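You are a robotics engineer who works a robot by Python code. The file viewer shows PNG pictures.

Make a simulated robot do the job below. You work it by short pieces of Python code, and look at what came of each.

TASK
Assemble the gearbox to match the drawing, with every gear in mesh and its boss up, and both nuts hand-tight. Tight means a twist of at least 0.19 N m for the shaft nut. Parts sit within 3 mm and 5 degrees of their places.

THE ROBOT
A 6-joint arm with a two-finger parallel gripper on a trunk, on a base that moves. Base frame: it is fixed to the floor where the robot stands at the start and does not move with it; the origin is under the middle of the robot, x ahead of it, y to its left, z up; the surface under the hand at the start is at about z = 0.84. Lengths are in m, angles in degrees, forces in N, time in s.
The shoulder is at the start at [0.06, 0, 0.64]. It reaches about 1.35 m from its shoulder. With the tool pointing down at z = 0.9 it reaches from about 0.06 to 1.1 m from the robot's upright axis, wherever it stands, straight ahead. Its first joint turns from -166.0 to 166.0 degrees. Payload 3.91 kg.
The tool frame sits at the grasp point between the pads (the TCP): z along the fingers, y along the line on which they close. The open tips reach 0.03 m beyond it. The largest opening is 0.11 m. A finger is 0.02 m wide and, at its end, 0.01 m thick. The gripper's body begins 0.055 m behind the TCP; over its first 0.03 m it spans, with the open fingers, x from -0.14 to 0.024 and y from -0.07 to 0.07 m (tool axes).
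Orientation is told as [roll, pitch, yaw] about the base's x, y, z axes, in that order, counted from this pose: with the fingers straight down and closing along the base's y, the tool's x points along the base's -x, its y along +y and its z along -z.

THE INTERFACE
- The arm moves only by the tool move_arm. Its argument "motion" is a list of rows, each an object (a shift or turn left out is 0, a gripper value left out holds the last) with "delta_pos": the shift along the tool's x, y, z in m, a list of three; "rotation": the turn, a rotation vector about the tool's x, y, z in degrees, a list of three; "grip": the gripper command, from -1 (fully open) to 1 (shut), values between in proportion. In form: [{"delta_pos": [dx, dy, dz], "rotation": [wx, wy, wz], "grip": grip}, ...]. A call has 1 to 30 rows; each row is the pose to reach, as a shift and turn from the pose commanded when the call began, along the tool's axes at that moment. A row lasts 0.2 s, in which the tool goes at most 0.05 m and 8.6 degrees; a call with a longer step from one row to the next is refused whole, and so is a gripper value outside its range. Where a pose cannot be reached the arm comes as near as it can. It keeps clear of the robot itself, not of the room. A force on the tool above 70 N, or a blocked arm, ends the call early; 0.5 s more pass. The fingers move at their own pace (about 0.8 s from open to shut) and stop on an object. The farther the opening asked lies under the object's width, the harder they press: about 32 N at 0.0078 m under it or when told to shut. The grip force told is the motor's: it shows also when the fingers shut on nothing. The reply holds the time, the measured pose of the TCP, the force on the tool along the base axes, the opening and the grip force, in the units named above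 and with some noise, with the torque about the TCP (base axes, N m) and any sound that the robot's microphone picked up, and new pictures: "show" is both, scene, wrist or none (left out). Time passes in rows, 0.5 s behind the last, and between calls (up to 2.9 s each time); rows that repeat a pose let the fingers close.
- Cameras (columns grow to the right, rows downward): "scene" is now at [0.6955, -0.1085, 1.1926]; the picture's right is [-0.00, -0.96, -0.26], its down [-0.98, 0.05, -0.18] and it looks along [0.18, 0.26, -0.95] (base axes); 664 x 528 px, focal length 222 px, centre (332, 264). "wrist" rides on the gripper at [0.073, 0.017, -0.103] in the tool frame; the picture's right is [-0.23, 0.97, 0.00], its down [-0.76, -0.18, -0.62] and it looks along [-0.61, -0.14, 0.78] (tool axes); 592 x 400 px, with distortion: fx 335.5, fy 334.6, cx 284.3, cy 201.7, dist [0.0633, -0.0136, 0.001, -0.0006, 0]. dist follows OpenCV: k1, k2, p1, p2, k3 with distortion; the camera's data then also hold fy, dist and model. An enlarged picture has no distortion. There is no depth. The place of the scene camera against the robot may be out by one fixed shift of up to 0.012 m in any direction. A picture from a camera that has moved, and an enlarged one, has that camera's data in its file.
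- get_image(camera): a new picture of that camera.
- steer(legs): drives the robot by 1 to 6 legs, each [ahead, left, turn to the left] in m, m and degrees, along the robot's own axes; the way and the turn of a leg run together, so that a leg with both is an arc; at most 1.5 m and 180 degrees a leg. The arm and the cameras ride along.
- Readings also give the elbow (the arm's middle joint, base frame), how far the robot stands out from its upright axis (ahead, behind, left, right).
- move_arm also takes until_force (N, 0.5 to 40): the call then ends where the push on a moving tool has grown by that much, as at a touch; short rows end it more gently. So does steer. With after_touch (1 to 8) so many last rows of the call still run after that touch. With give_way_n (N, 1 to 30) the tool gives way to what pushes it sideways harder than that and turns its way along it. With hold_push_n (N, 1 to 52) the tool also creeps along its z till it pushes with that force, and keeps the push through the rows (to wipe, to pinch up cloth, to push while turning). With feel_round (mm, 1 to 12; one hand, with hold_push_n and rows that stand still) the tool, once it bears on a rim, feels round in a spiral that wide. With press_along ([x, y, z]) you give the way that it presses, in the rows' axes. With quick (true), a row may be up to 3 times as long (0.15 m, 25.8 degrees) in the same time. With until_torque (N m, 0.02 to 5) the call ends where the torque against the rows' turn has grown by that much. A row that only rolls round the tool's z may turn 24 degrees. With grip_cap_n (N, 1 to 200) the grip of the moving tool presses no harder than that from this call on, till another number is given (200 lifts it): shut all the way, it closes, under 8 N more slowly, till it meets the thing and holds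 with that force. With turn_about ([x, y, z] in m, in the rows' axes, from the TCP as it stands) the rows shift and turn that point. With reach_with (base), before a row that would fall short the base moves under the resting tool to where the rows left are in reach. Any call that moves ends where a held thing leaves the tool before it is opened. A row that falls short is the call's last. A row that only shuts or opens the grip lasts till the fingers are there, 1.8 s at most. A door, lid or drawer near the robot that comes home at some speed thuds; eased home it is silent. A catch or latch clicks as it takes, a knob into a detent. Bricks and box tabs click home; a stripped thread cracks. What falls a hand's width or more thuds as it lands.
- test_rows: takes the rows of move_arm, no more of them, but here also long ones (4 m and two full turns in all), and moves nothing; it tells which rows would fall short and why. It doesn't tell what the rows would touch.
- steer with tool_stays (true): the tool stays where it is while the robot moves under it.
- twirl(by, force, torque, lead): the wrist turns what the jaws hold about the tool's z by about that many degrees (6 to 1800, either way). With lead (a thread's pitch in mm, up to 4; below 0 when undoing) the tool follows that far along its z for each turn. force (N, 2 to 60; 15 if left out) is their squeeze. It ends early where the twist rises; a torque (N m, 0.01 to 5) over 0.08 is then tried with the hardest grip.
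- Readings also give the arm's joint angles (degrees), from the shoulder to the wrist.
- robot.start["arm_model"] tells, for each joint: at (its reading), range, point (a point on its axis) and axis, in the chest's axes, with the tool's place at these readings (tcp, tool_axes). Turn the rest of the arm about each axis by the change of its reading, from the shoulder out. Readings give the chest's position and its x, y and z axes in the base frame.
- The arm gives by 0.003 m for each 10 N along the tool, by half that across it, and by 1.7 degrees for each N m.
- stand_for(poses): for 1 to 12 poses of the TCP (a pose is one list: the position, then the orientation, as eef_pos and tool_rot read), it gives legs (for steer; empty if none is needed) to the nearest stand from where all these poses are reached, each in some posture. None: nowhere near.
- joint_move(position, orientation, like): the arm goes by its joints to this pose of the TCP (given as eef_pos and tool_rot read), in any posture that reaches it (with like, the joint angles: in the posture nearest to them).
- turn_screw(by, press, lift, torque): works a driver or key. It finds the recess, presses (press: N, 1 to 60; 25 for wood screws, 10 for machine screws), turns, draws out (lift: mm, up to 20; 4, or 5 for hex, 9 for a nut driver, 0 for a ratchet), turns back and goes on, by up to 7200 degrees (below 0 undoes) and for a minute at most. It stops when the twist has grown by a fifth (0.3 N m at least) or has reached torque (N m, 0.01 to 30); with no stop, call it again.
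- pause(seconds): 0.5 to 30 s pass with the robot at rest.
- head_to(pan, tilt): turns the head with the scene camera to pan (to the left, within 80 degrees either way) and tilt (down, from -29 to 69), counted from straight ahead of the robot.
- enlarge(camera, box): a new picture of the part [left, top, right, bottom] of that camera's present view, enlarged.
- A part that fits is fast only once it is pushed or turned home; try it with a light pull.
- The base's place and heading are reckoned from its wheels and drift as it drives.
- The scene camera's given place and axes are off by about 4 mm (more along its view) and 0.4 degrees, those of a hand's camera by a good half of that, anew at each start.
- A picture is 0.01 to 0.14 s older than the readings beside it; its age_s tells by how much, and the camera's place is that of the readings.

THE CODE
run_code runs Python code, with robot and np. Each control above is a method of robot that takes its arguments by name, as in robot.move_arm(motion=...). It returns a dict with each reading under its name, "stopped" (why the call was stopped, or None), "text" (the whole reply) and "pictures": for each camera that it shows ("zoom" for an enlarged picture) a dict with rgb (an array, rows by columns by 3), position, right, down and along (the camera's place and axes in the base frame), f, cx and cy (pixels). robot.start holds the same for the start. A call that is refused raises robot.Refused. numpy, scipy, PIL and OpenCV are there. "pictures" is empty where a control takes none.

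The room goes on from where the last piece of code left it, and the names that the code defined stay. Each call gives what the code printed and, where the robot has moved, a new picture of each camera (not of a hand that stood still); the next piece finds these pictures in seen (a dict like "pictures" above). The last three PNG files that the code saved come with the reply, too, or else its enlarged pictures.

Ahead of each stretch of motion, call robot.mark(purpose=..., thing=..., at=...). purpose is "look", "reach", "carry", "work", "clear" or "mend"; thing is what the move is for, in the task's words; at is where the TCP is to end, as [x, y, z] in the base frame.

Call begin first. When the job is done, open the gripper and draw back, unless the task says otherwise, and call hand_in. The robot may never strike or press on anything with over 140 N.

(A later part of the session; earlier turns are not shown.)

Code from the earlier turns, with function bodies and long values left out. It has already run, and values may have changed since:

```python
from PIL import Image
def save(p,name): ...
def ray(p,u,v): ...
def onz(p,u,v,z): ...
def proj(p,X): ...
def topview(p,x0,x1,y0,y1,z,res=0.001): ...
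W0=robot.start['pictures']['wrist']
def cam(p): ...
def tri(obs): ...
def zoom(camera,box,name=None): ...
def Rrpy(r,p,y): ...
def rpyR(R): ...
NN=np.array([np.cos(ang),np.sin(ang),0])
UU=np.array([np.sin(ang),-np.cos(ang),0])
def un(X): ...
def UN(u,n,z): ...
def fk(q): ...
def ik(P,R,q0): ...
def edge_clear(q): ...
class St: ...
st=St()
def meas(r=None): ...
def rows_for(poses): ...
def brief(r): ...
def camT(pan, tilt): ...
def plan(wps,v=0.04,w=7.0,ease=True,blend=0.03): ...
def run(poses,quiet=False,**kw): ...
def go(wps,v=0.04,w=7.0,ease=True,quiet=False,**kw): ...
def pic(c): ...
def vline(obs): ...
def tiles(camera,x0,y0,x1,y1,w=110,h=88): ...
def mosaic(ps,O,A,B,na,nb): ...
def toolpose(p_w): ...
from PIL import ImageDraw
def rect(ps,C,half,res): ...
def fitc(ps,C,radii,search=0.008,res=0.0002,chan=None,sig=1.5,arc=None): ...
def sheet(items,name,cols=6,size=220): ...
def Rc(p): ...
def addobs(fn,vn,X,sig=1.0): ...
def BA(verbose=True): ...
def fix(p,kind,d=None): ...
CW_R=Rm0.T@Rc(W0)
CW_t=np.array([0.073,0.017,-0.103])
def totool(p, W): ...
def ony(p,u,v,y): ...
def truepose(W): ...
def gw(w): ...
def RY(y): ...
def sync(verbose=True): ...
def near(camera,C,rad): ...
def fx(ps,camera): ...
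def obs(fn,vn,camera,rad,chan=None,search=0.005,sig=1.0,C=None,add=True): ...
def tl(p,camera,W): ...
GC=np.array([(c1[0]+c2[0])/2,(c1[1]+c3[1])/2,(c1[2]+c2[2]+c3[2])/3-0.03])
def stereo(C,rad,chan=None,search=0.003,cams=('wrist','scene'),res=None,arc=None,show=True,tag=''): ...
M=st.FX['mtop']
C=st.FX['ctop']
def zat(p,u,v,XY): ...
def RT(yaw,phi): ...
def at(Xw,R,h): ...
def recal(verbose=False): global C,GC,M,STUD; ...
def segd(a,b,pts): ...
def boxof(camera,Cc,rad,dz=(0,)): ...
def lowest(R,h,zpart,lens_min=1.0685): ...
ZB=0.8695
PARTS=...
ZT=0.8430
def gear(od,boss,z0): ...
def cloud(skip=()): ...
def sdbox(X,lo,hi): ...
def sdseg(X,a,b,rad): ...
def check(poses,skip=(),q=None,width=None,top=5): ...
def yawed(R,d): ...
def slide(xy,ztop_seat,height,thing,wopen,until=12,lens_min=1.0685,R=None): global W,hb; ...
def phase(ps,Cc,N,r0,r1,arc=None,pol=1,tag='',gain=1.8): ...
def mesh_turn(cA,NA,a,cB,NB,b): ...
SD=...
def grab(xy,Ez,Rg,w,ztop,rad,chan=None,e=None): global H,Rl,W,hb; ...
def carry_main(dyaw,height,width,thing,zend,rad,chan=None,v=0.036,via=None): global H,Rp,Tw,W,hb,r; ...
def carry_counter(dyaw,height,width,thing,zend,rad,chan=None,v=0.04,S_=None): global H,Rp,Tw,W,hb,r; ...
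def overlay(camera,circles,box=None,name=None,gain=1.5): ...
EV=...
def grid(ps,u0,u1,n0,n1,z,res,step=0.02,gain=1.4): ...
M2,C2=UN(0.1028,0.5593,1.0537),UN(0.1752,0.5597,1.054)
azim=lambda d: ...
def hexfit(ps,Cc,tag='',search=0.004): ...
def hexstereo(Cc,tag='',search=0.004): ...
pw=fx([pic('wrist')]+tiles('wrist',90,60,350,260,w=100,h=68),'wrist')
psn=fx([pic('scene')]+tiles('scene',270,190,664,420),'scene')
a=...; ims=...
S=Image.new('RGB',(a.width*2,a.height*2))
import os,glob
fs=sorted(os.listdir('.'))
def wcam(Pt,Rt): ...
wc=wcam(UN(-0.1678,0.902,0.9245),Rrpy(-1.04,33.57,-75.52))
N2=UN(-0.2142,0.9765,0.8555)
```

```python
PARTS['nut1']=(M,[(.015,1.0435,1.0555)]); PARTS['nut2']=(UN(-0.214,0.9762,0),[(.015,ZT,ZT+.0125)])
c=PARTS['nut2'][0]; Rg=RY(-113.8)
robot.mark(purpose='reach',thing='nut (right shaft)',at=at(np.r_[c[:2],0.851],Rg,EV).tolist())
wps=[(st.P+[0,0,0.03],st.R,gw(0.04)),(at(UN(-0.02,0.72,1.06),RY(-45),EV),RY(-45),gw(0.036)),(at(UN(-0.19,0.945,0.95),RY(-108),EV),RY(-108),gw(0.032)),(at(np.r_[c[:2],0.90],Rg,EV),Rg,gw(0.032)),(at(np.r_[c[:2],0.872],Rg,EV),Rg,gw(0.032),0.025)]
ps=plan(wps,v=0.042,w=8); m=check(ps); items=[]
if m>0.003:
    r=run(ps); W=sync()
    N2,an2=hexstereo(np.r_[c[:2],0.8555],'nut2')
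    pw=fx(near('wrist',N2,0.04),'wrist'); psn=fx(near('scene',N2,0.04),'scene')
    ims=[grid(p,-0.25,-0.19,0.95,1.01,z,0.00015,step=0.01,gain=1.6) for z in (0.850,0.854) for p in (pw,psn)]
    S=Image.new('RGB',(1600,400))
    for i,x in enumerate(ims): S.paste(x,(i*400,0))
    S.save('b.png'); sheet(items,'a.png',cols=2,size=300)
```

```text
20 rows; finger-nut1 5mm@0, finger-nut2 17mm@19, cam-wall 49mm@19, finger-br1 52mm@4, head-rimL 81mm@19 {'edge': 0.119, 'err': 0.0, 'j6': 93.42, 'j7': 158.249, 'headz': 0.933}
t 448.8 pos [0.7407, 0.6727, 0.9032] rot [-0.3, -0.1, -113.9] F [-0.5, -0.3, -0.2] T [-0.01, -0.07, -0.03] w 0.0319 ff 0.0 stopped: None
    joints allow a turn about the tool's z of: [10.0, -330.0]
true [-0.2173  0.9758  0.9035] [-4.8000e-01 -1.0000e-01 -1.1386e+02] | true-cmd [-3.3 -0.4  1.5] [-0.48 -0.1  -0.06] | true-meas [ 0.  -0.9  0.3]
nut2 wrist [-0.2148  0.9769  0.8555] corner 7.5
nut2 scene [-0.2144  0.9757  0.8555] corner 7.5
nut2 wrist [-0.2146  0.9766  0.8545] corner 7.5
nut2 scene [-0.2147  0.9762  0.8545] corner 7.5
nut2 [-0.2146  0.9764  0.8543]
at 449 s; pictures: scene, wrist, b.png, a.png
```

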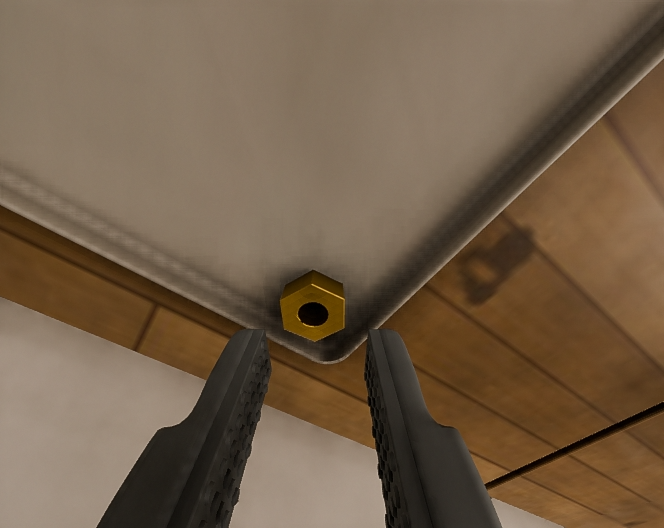

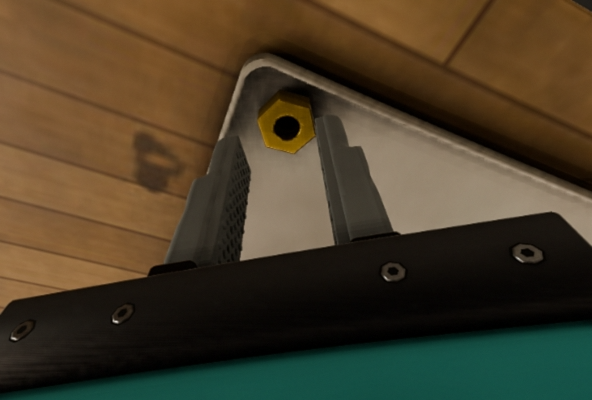

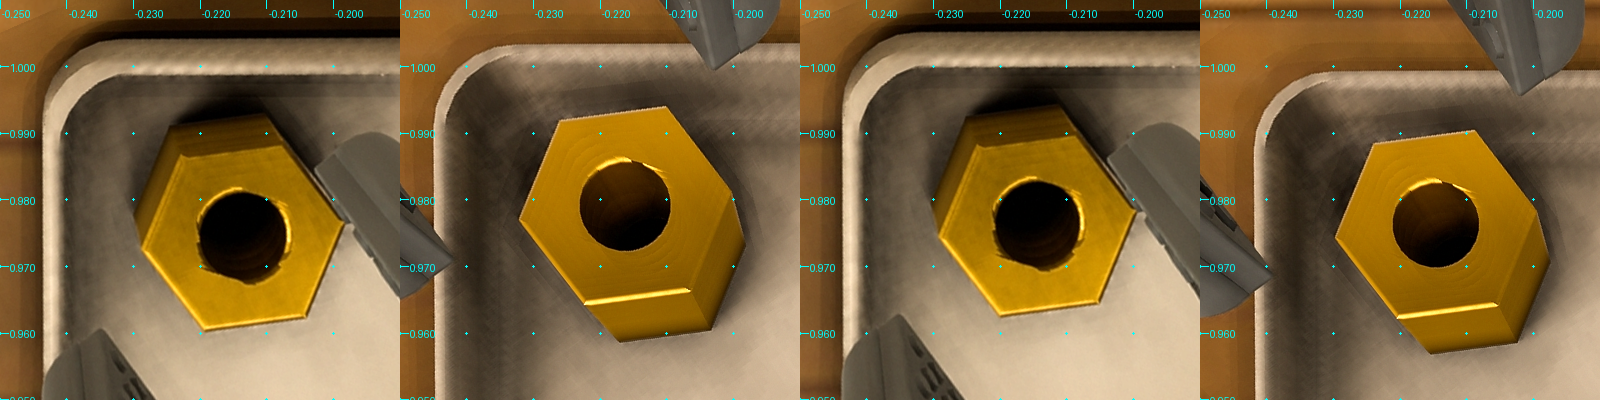

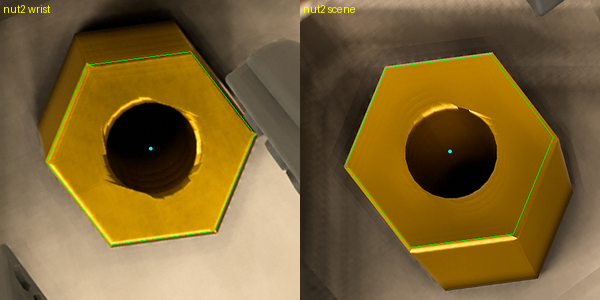

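```python
Rg=RY(-60.3+an2-60); EN=np.array([0.0045,0,0.03]); items=[]
r=go([(at(np.r_[N2[:2],0.8575],Rg,EN),Rg,gw(0.031))],v=0.008); W=sync()
N2,an2=hexstereo(N2,'nut2',search=0.002); off=st.R.T@(N2-st.P); print('offset',off*1000)
r=go([(at(np.r_[N2[:2],N2[2]+0.001],Rg,EN),Rg,gw(0.031),0.002),(at(np.r_[N2[:2],N2[2]-0.0085],Rg,EN),Rg,gw(0.031),0.004)],ease=False,until_force=4); W=sync()
N2,an2=hexstereo(N2,'nut2',search=0.002); off=st.R.T@(N2-st.P); print('offset',off*1000)
sheet(items,'a.png',cols=4,size=300)
```

```text
t 449.8 pos [0.7413, 0.6663, 0.8884] rot [-0.1, 0.2, -112.8] F [-0.6, -0.6, -0.2] T [0.01, -0.02, 0.05] w 0.0319 ff 0.0 stopped: None
    joints allow a turn about the tool's z of: [10.0, -330.0]
true [-0.2101  0.9717  0.8873] [-5.0000e-02  1.8000e-01 -1.1295e+02] | true-cmd [ 1.8 -1.1 -0.2] [-0.05  0.18 -0.15] | true-meas [ 1.4 -2.3 -1.1]
nut2 wrist [-0.2133  0.9753  0.8543] corner 7.5
nut2 scene [-0.2149  0.9762  0.8543] corner 8.0
nut2 wrist [-0.2136  0.9755  0.8552] corner 7.5
nut2 scene [-0.2142  0.9752  0.8552] corner 7.5
nut2 [-0.2139  0.9753  0.8552]
offset [ 5.07686375 -0.80959197 32.12875194]
t 451.0 pos [0.7418, 0.6664, 0.877] rot [-0.1, 0.1, -112.8] F [0.5, -0.1, -0.5] T [0.03, 0.0, 0.02] w 0.0319 ff 0.2 stopped: None
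    joints allow a turn about the tool's z of: [10.0, -330.0]
true [-0.212   0.9726  0.8767] [-1.0000e-01  4.0000e-02 -1.1285e+02] | true-cmd [-0.8  0.9  0. ] [-0.1   0.04 -0.05] | true-meas [-0.7 -1.9 -0.3]
nut2 wrist [-0.2146  0.9762  0.8552] corner 7.5
nut2 scene [-0.2146  0.9759  0.8552] corner 7.5
nut2 wrist [-0.2145  0.9762  0.8551] corner 7.5
nut2 scene [-0.2147  0.9761  0.8551] corner 7.5
nut2 [-0.2146  0.9761  0.8551]
offset [ 4.32612518  0.08707735 21.61826604]
at 451 s; pictures: scene, wrist, a.png
```

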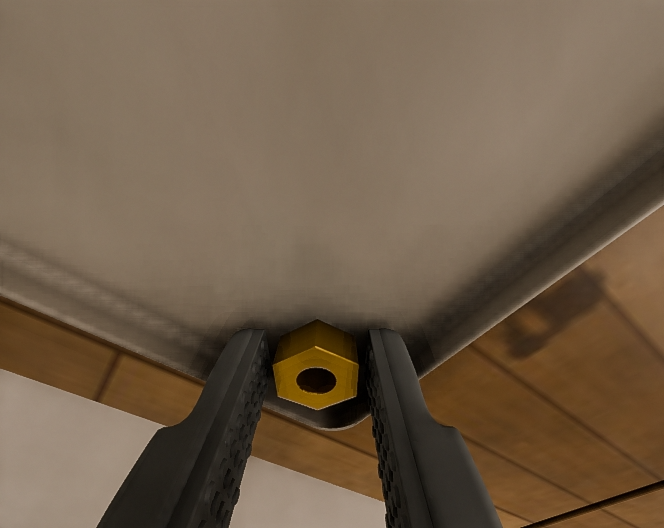

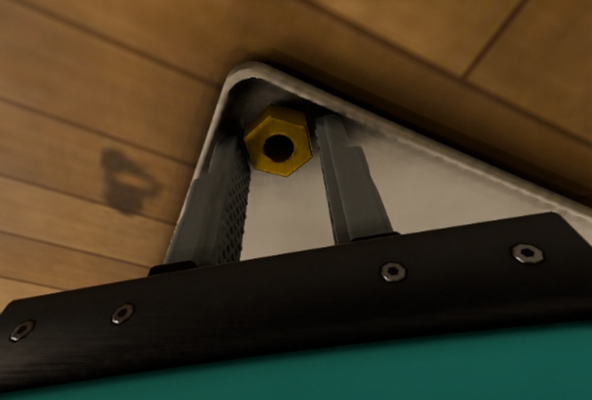

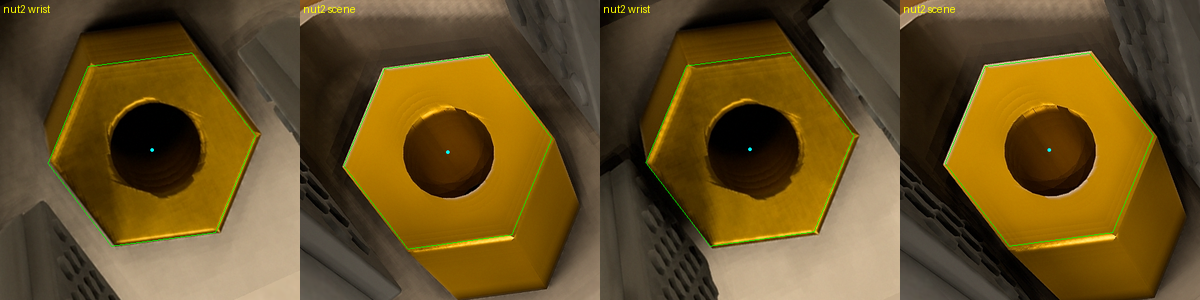

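```python
r=run([(st.P,st.R,1)]); W=sync(); items=[]
Nn,_=hexstereo(N2,'held',search=0.002); hb=st.R.T@(Nn-st.P); print('in hand',hb*1000); items=[]
del PARTS['nut2']
Rp=RY(30); Pp=at(np.r_[C2[:2],1.054+0.012+0.036],Rp,hb)
wps=[(st.P+[0,0,0.035],st.R,1,0.02),(at(UN(-0.06,0.80,1.04),RY(-60),hb),RY(-60),1),(at(UN(0.12,0.62,1.11),RY(12),hb),RY(12),1),(Pp,Rp,1,0.03)]
ps=plan(wps,w=8)
if 0.023<r['width']<0.028 and check(ps,width=0.026)>0.002:
    robot.mark(purpose='carry',thing='nut (right shaft)',at=at(np.r_[C2[:2],1.062],Rp,hb).tolist())
    r=run(ps); W=sync()
    Nn,_=hexstereo(st.P+st.R@hb,'held',search=0.0015); hb=st.R.T@(Nn-st.P); print('in hand',hb*1000)
    Mt=stereo(UN(0.103,0.5595,1.0545),(0.0044,0.0049),tag='M',search=0.003); Ct=stereo(np.r_[C2[:2],Mt[2]],(0.0044,0.0049),tag='C',search=0.003,cams=('scene',))
    sheet(items,'a.png',cols=5,size=280)
```

```text
t 451.6 pos [0.742, 0.6667, 0.8767] rot [-0.1, 0.1, -112.8] F [-0.3, 0.5, 0.3] T [-0.01, -0.01, 0.01] w 0.0252 ff 31.8 stopped: None
    mean force: [-0.1, -0.26, 0.09] | joints allow a turn about the tool's z of: [10.0, -330.0]
true [-0.2122  0.973   0.8764] [-1.3000e-01 -3.0000e-02 -1.1284e+02] | true-cmd [-0.2  0.3 -0.3] [-0.04 -0.07  0.  ] | true-meas [-0.7 -1.9 -0.3]
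held wrist [-0.2147  0.9758  0.8551] corner 7.5
held scene [-0.2152  0.9769  0.8551] corner 7.5
held wrist [-0.2147  0.9764  0.8557] corner 7.5
held scene [-0.2144  0.9763  0.8557] corner 7.5
held [-0.2146  0.9764  0.8556]
in hand [ 4.20904077  0.24676943 20.80394178]
22 rows; finger-rimL -1mm@0, finger-shaftC 39mm@21, cam-wall 52mm@1, finger-nut1 56mm@18, head-rimL 65mm@0 {'edge': 0.122, 'err': 0.0, 'j6': 95.698, 'j7': 157.209, 'headz': 0.914}
at 452 s; pictures: scene, wrist, 981_zoom.png, 983_zoom.png
```

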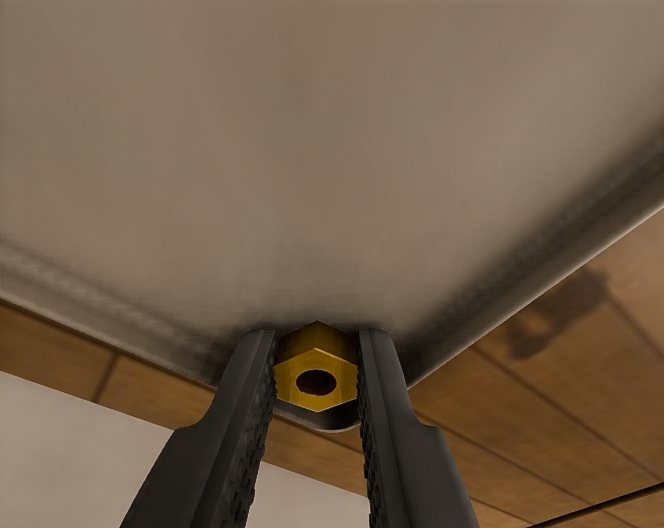

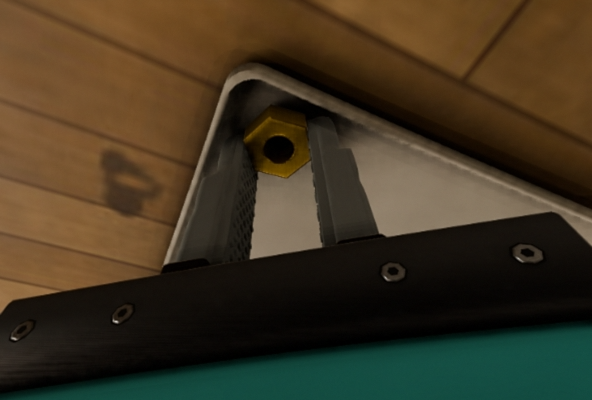

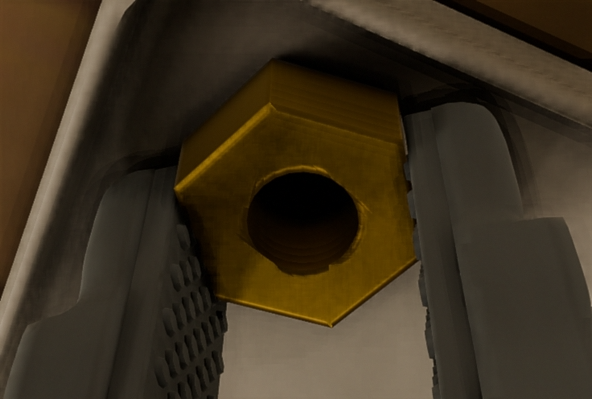

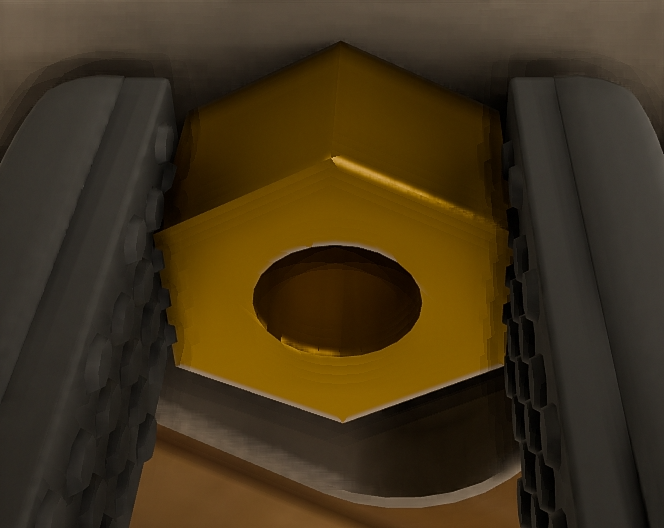

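```python
items=[]
if check(ps[2:],width=0.026)>0.003:
    robot.mark(purpose='carry',thing='nut (right shaft)',at=at(np.r_[C2[:2],1.062],Rp,hb).tolist())
    r=run(ps); W=sync()
    Nn,_=hexstereo(st.P+st.R@hb,'held',search=0.0015); hb=st.R.T@(Nn-st.P); print('in hand',hb*1000)
    Mt=stereo(UN(0.103,0.5595,1.0545),(0.0044,0.0049),tag='M',search=0.003); Ct=stereo(np.r_[C2[:2],Mt[2]],(0.0044,0.0049),tag='C',search=0.003,cams=('scene',))
    sheet(items,'a.png',cols=5,size=280)
```

```text
20 rows; finger-rimL 38mm@0, finger-shaftC 39mm@19, finger-nut1 56mm@16, cam-wall 66mm@0, finger-br1 79mm@13 {'edge': 0.134, 'err': 0.0, 'j6': 95.698, 'j7': 153.066, 'headz': 0.953}
t 456.4 pos [0.5768, 0.1263, 1.1232] rot [-0.4, -0.3, 30.1] F [-0.8, -0.1, -0.7] T [0.03, 0.03, 0.04] w 0.0252 ff 31.9 stopped: None
    joints allow a turn about the tool's z of: [180.0, -150.0]
true [0.1764 0.5643 1.1233] [-0.45 -0.33 30.11] | true-cmd [0.9 0.4 0.5] [-0.45 -0.33  0.11] | true-meas [0.3 0.7 0.1]
held wrist [0.1756 0.561  1.1025] corner -30.0
held scene [0.1763 0.5597 1.1025] corner -30.0
held wrist [0.1761 0.5606 1.1031] corner -29.5
held scene [0.1763 0.5607 1.1031] corner -30.0
held [0.1762 0.5607 1.103 ]
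in hand [ 3.75458156  0.34043109 20.26572704]
M [0.1042 0.5589 1.0554] wrist:[-0.8  0.4] r4.7 scene:[ 0.9 -0. ] r4.6
C [0.1761 0.5595 1.0554] scene:[0. 0.] r4.6
at 456 s; pictures: scene, wrist, a.png
```

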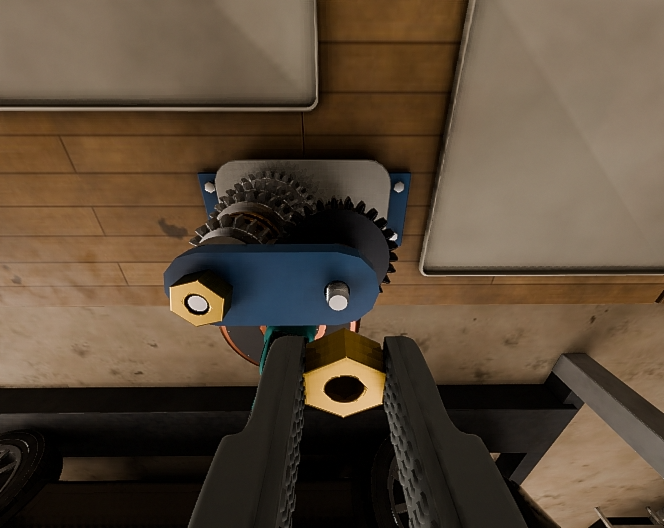

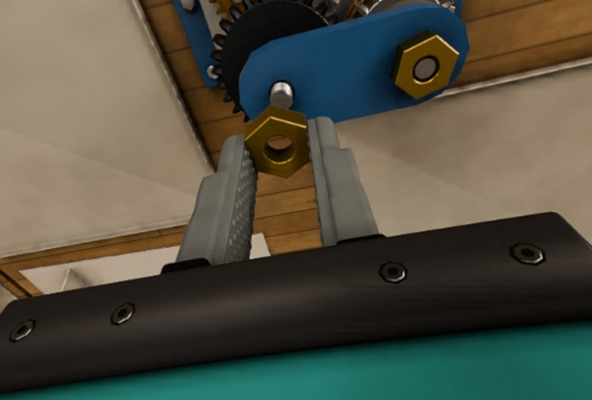

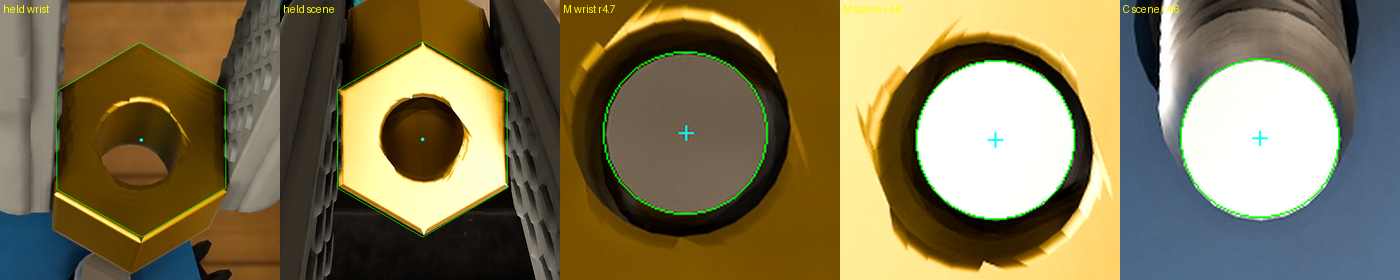

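```python
items=[]; dCM=UN(0.0720,0.0005,0)
r=go([(at(np.r_[Ct[:2],Ct[2]+0.012+0.002],Rp,hb),Rp,1)],v=0.012); W=sync()
Mt2=stereo(Mt,(0.0044,0.0049),tag='M',search=0.003); Ct2=Mt2+dCM; d=un(st.P+st.R@hb-Ct2); print('nut - tip',d*1000)
if np.hypot(d[0],d[1])<0.003:
    r=go([(at(np.r_[Ct2[:2],Ct2[2]+0.0125],Rp,hb),Rp,1,0.002),(at(np.r_[Ct2[:2],Ct2[2]+0.005],Rp,hb),Rp,1,0.0012)],ease=False,until_force=4); W=sync()
    Mt3=stereo(Mt2,(0.0044,0.0049),tag='M',search=0.003); Ct3=Mt3+dCM
    Nn,an=hexstereo(st.P+st.R@hb,'held',search=0.0015); print('nut - tip',un(Nn-Ct3)*1000,'in hand',st.R.T@(Nn-st.P)*1000)
sheet(items,'a.png',cols=6,size=250)
```

```text
t 457.8 pos [0.576, 0.1248, 1.0886] rot [0.1, -0.1, 30.1] F [0.2, -0.1, -0.6] T [0.02, -0.03, 0.0] w 0.0252 ff 32.1 stopped: None
    joints allow a turn about the tool's z of: [180.0, -150.0]
true [0.1773 0.5636 1.0886] [ 1.000e-02 -1.300e-01  3.004e+01] | true-cmd [ 0.8  0.4 -1.1] [ 0.01 -0.13  0.04] | true-meas [0.3 1.4 0. ]
M [0.1037 0.5601 1.054 ] wrist:[-0.1  0. ] r4.7 scene:[0.1 0. ] r4.7
nut - tip [ 1.2 -0.8 14.3]
t 459.8 pos [0.5774, 0.1264, 1.0818] rot [0.1, -0.1, 30.1] F [-1.7, 0.5, 0.1] T [0.01, 0.02, 0.02] w 0.0252 ff 32.1 stopped: stopped in row 8: the force on the tool changed by as much as was asked; the commanded pose now lies on the row's line, as far along as the tool got
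    joints allow a turn about the tool's z of: [180.0, -150.0] | stopped in row 8: the force on the tool changed by as much as was asked; the commanded pose now lies on the row's line, as far along as the tool got
true [0.1762 0.5636 1.0815] [ 0.04 -0.13 30.01] | true-cmd [-0.1 -0.6 -0.3] [-0.06 -0.03 -0.09] | true-meas [-0.1 -0.6 -0.3]
M [0.1034 0.5594 1.0543] wrist:[ 0.4 -0.2] r4.7 scene:[-0.5 -0.1] r4.7
held wrist [0.1751 0.5591 1.0612] corner -30.5
held scene [0.1752 0.5593 1.0612] corner -29.5
held wrist [0.1754 0.5594 1.0611] corner -30.5
held scene [0.1752 0.5591 1.0611] corner -29.5
held [0.1753 0.5593 1.0613]
nut - tip [-0.1 -0.6  6.9] in hand [ 4.37885423  0.89389853 20.22389565]
at 460 s; pictures: scene, wrist, a.png
```

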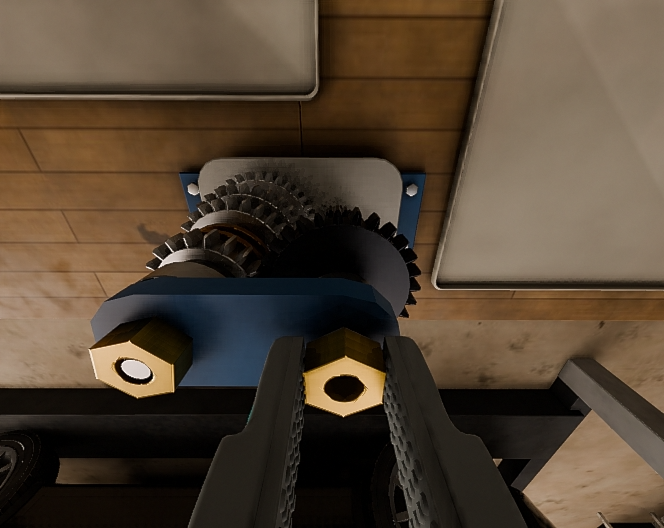

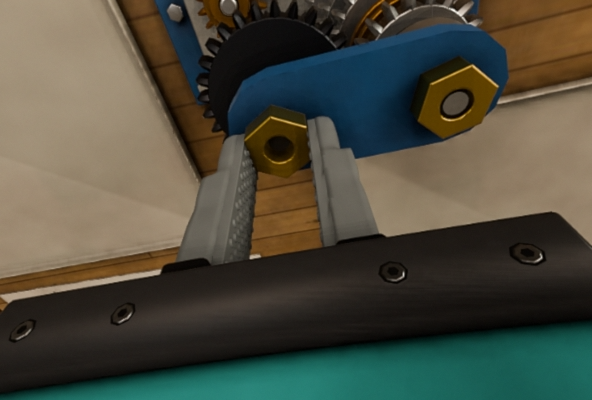

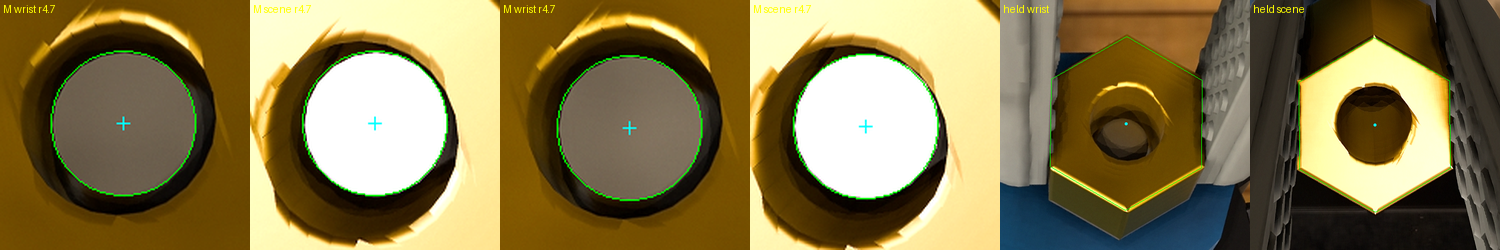

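```python
robot.mark(purpose='work',thing='nut (right shaft)',at=(st.P+st.R@[0.0039,0,0.006]).tolist())
P0=st.P.copy(); Rp=RY(30); g=gw(0.034)
r=run([(P0,Rp,g),(P0,Rp,g),(P0+Rp@[0.002,0.0001,0],Rp,g),(P0+Rp@[0.0039,0.0002,0],Rp,g)]); W=sync(); items=[]
Nn,an=hexstereo(Nn,'nut',search=0.002); off=st.R.T@(Nn-st.P); print('in hand',off*1000)
if np.hypot(off[0]-0.0005,off[1]-0.0006)<0.0015:
    r=robot.twirl(by=1680,force=15,lead=1.5,torque=0.30); st.last=r; print(r['text'])
    st.grip=gw(r['width']); W=sync()
sheet(items,'a.png',cols=2,size=250)
```

```text
t 460.9 pos [0.5727, 0.1242, 1.0828] rot [0.2, 0.2, 30.1] F [-0.5, -0.8, -0.1] T [0.03, -0.01, -0.01] w 0.0342 ff 0.0 stopped: None
    joints allow a turn about the tool's z of: [180.0, -150.0]
true [0.1768 0.5596 1.0829] [ 0.11  0.14 30.09] | true-cmd [ 0.8 -0.1  1.4] [0.11 0.14 0.09] | true-meas [0.9 0.6 0.1]
nut wrist [0.1759 0.5585 1.0613] corner -30.0
nut scene [0.1745 0.5586 1.0613] corner -29.5
nut wrist [0.1758 0.5584 1.0613] corner -30.0
nut scene [0.1745 0.5585 1.0613] corner -29.5
nut [0.1752 0.5584 1.0613]
in hand [ 1.11007041  1.56310383 21.65440711]
clock: 520.0
eef_pos: [0.5737, 0.1263, 1.0779]
tool_rot: [0.3, 0.3, -130.3]
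wrist_force: [-0.1, 0.2, 0.3]
mean force: [0.1, 0.09, -0.39]
torque: [-0.03, 0.0, 0.01]
width: 0.0396
finger_force: 0.2
joint angles: [-13.8, -6.7, 0.0, 96.2, -0.1, 89.9, 144.1]
elbow: [0.0373, -0.0066, 1.2309]
robot x, y, heading: [-0.0008, -0.0033, 0.2]
stands out: [0.659, 0.305, 0.305, 0.305]
chest position: [0.0614, 0.0008, 0.6404]
chest axes: [[1.0, 0.0, -0.0024], [0.0, 1.0, -0.0004], [0.0024, 0.0004, 1.0]]
head pan, tilt: [-0.1, 26.1]
fingers rolled: 1060.0
strokes: 7
true [0.1743 0.5593 1.0779] [   0.22    0.2  -130.35] | true-cmd [-2.5 -0.3 -5. ] [ 1.1000e-01  6.0000e-02 -1.6044e+02] | true-meas [-0.3 -1.6  0. ]
at 520 s; pictures: scene, wrist, a.png
```

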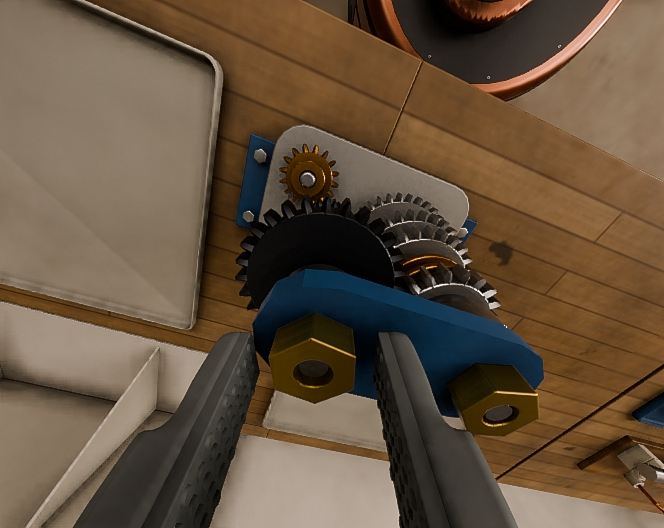

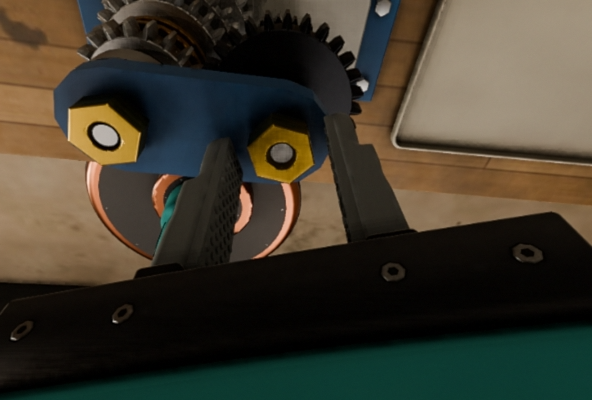

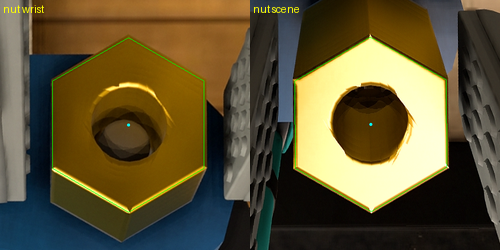

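```python
items=[]
Nn,an=hexstereo(np.r_[C2[:2],1.057],'nut2',search=0.002); N1,_=hexstereo(np.r_[M2[:2],1.0555],'nut1',search=0.002)
print('nut2 above nut1 mm',(Nn[2]-N1[2])*1000,'in hand',st.R.T@(Nn-st.P)*1000)
sheet(items,'a.png',cols=4,size=250)
if Nn[2]-N1[2]<0.003:
    r=robot.twirl(by=720,force=15,lead=1.5,torque=0.30); st.last=r; print(r['text'])
    st.grip=gw(r['width']); W=sync()
```

```text
nut2 wrist [0.1747 0.56   1.057 ] corner -10.0
nut2 scene [0.175  0.5587 1.057 ] corner -10.0
nut2 wrist [0.1749 0.5598 1.0563] corner -9.5
nut2 scene [0.1744 0.5599 1.0563] corner -9.5
nut2 [0.1746 0.5598 1.0564]
nut1 wrist [0.1032 0.56   1.0555] corner 14.5
nut1 scene [0.1028 0.5588 1.0555] corner 14.5
nut1 wrist [0.1029 0.5594 1.055 ] corner 14.5
nut1 scene [0.102  0.5593 1.055 ] corner 14.0
nut1 [0.1026 0.5592 1.055 ]
nut2 above nut1 mm 1.4296002761688964 in hand [ 0.26625702  0.44555337 21.49594903]
clock: 568.0
eef_pos: [0.5728, 0.1273, 1.0754]
tool_rot: [-0.3, 0.0, 8.0]
wrist_force: [0.1, -0.1, 0.3]
mean force: [0.34, -0.08, 0.01]
torque: [0.0, 0.01, -0.02]
width: 0.0406
finger_force: 0.0
joint angles: [-13.9, -6.6, 0.0, 96.3, -0.3, 90.1, 5.9]
elbow: [0.0383, -0.005, 1.2371]
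robot x, y, heading: [-0.0008, -0.0033, 0.2]
stands out: [0.689, 0.305, 0.305, 0.305]
chest position: [0.0614, 0.0008, 0.6404]
chest axes: [[1.0, 0.0, -0.0024], [0.0, 1.0, -0.0004], [0.0024, 0.0004, 1.0]]
head pan, tilt: [-0.1, 26.1]
fingers rolled: 383.0
strokes: 6
stopped: the twist at the wrist rose to the torque asked for
true [0.1759 0.5599 1.0769] [-0.36 -0.18  7.99] | true-cmd [ 1.6  0.6 -1. ] [ -0.58  -0.38 138.34] | true-meas [ 2.7 -0.7  1.5]
at 568 s; pictures: scene, wrist, a.png
```

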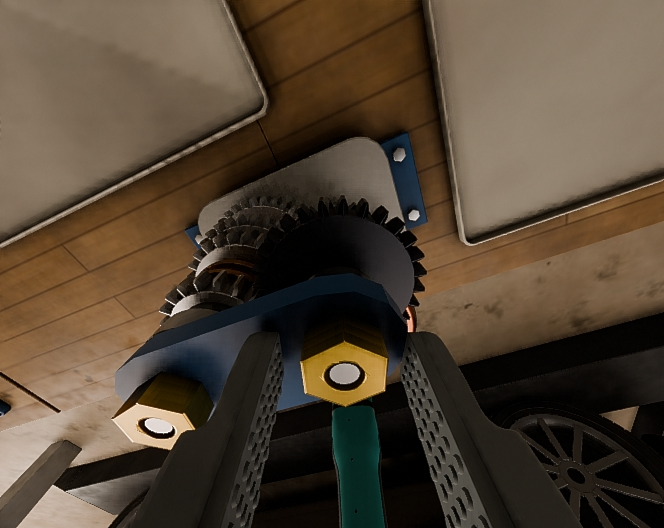

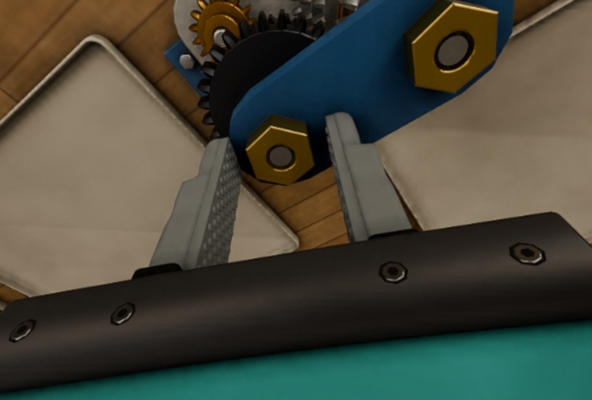

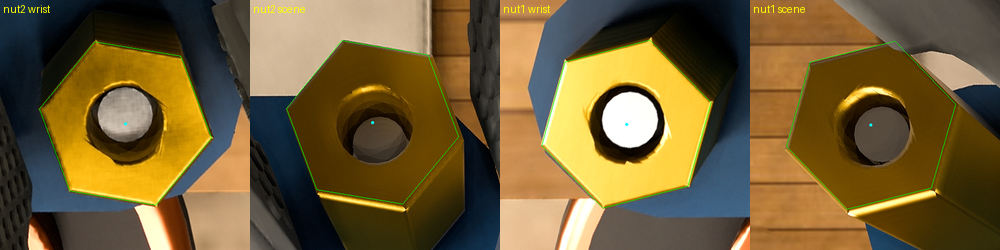

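```python
items=[]
Nn,an=hexstereo(np.r_[C2[:2],1.056],'nut2',search=0.002); Ct=stereo(np.r_[Nn[:2],Nn[2]-0.001],(0.0044,0.0049),tag='C',search=0.002); print('nut2 - tip',un(Nn-Ct)*1000)
N1,a1=hexfit(fx(near('wrist',np.r_[M2[:2],Nn[2]],0.024),'wrist'),np.r_[M2[:2],Nn[2]],'nut1',0.002)
PARTS['nut2']=(C,[(.015,1.0435,1.0555)])
Rf=Rrpy(0,-30,29.7); Pf=UN(0.14,0.385,1.10)
wps=[(st.P+[0,0,0.045],st.R,gw(0.05)),(UN(0.16,0.48,1.14),Rrpy(0,-14,20),-0.6),(Pf,Rf,-1)]
ps=plan(wps,v=0.035); m=check(ps)
if m>0.003:
    robot.mark(purpose='clear',thing='gearbox',at=Pf.tolist())
    r=run(ps); W=sync()
    G0=UN(0.14,0.555,0.96)
    p=zoom('wrist',boxof('wrist',G0,0.09,(-0.1,0.1))); save(np.clip(np.asarray(p['rgb'])*1.7,0,255),'b.png')
    p=zoom('scene',boxof('scene',G0,0.09,(-0.1,0.1))); save(np.clip(np.asarray(p['rgb'])*1.5,0,255),'c.png')
```

```text
nut2 wrist [0.1761 0.5606 1.056 ] corner 10.5
nut2 scene [0.1755 0.5599 1.056 ] corner 10.5
nut2 wrist [0.1757 0.5599 1.0565] corner 10.5
nut2 scene [0.1754 0.5609 1.0565] corner 10.5
nut2 [0.1755 0.5602 1.0561]
C [0.1757 0.5602 1.0549] wrist:[ 0.2 -0. ] r4.8 scene:[-0.1  0.1] r4.6
nut2 - tip [-0.2  0.   1.1]
nut1 [0.1037 0.56   1.0561] corner 14.5
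9 rows; finger-nut2 6mm@0, finger-nut1 44mm@2, rail-nut1 86mm@0, head-nut2 86mm@0, finger-br1 103mm@6 {'edge': 0.347, 'err': 0.0, 'j6': 94.061, 'j7': 27.103, 'headz': 1.118}
t 571.1 pos [0.4032, 0.0702, 1.0987] rot [0.3, -30.0, 29.3] F [-0.8, 0.0, 0.2] T [-0.02, 0.0, -0.01] w 0.1075 ff 0.1 stopped: None
    joints allow a turn about the tool's z of: [190.0, -140.0]
true [0.1379 0.3857 1.0997] [  0.38 -30.03  29.11] | true-cmd [-2.1  0.7 -0.3] [ 0.38 -0.03 -0.59] | true-meas [-0.9  0.7  1. ]
at 571 s; pictures: scene, wrist, b.png, c.png
```

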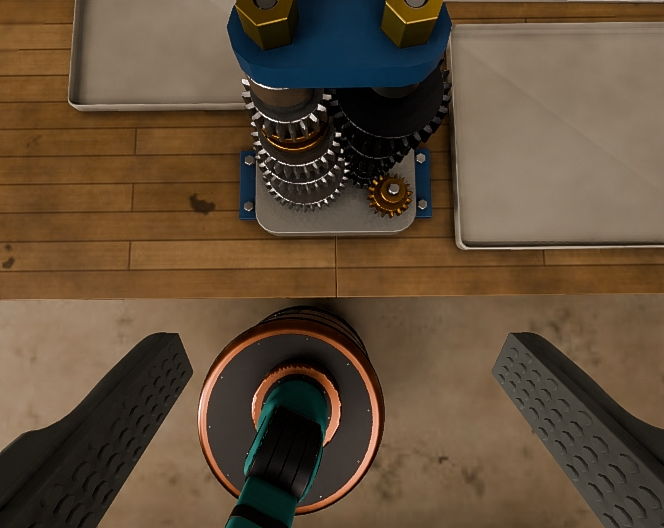

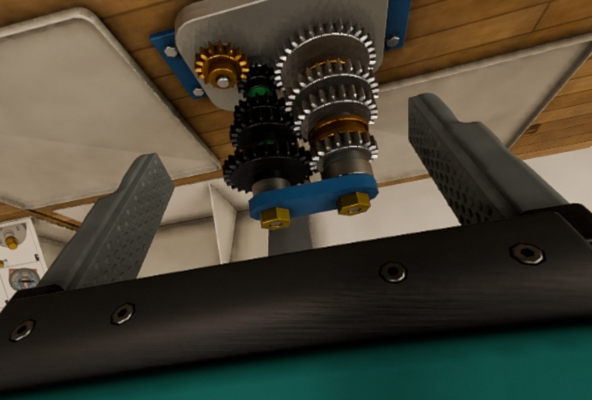

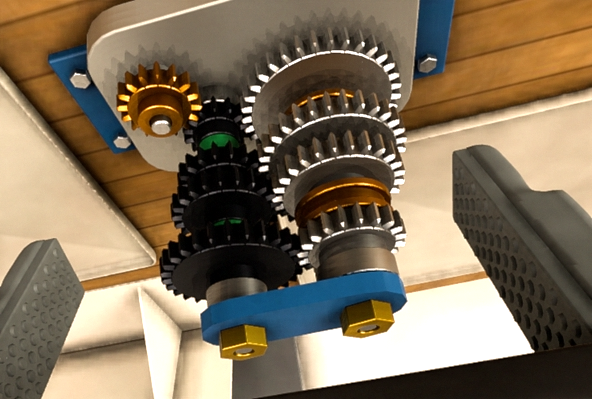

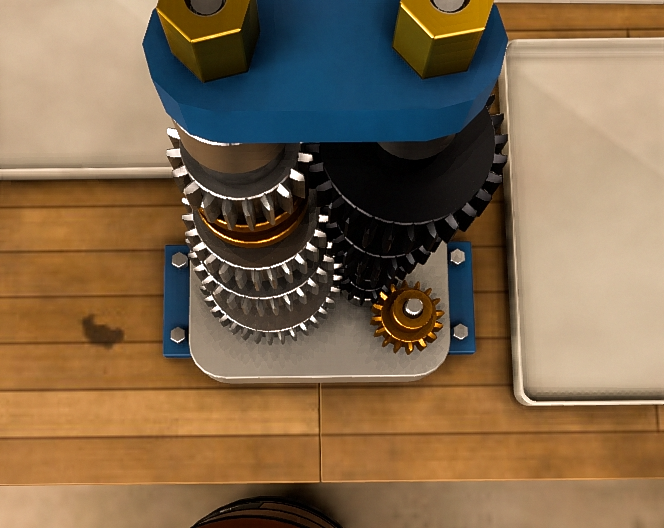

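```python
tw=fx([pic('wrist')]+tiles('wrist',180,10,400,240,w=100,h=68),'wrist')
# virtual upright camera at the lens, looking at the gearbox
o=tw[0]['position']; al=UN(0.14,0.555,0.965)-o; al/=np.linalg.norm(al); rt=np.cross(al,[0,0,1]); rt/=np.linalg.norm(rt); dn=np.cross(al,rt); f=1700; Wd,Ht=1100,1150
img=mosaic(tw,o+al-rt*Wd/2/f-dn*Ht/2/f,rt/f,dn/f,Wd,Ht).astype(float)
im=Image.fromarray(np.clip(255*(img/255*1.35)**0.75,0,255).astype(np.uint8)); d=ImageDraw.Draw(im)
vc=dict(position=o,right=rt,down=dn,along=al,f=f,cx=Wd/2,cy=Ht/2); th=np.radians(np.arange(200,341,5))
for S_,lv in ((M,[(.028,.047),(.070,.041),(.094,.035),(.136,.026)]),(C,[(.028,.017),(.070,.023),(.094,.029),(.136,.038)]),(SD,[(.028,.020)])):
    for z,rad in lv:
        for a in proj(vc,np.r_[S_[:2],ZB+z]+rad*(np.outer(np.cos(th),UU)+np.outer(np.sin(th),NN))): d.ellipse([a[0]-1,a[1]-1,a[0]+1,a[1]+1],fill=(0,255,0))
im.save('a.png'); print(st.last['width'])
```

```text
0.1075
at 571 s; pictures: a.png
```

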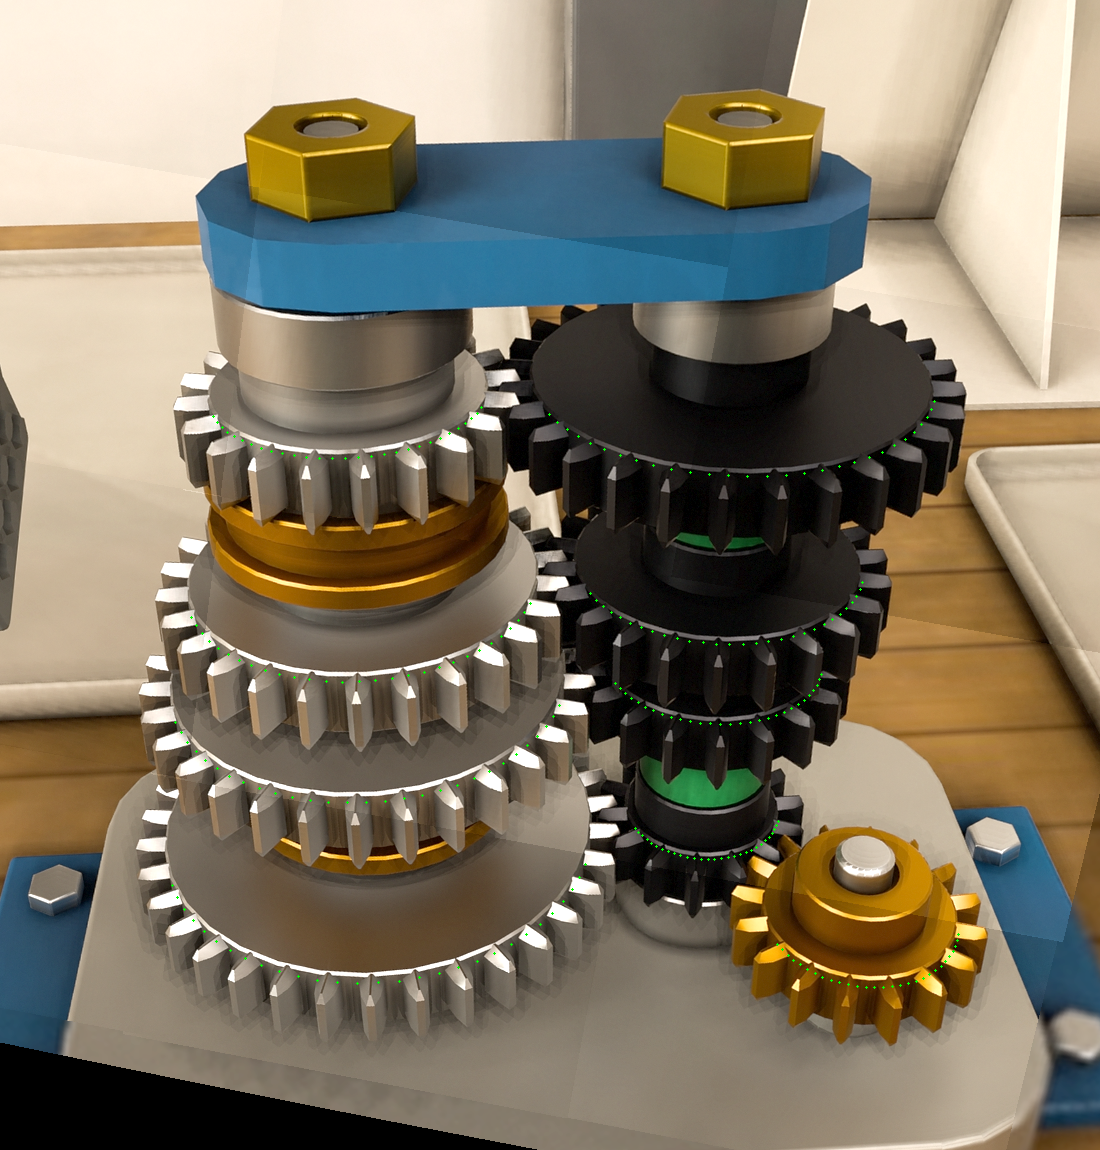

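Request:
hand_in()

```text
Handed in.
```

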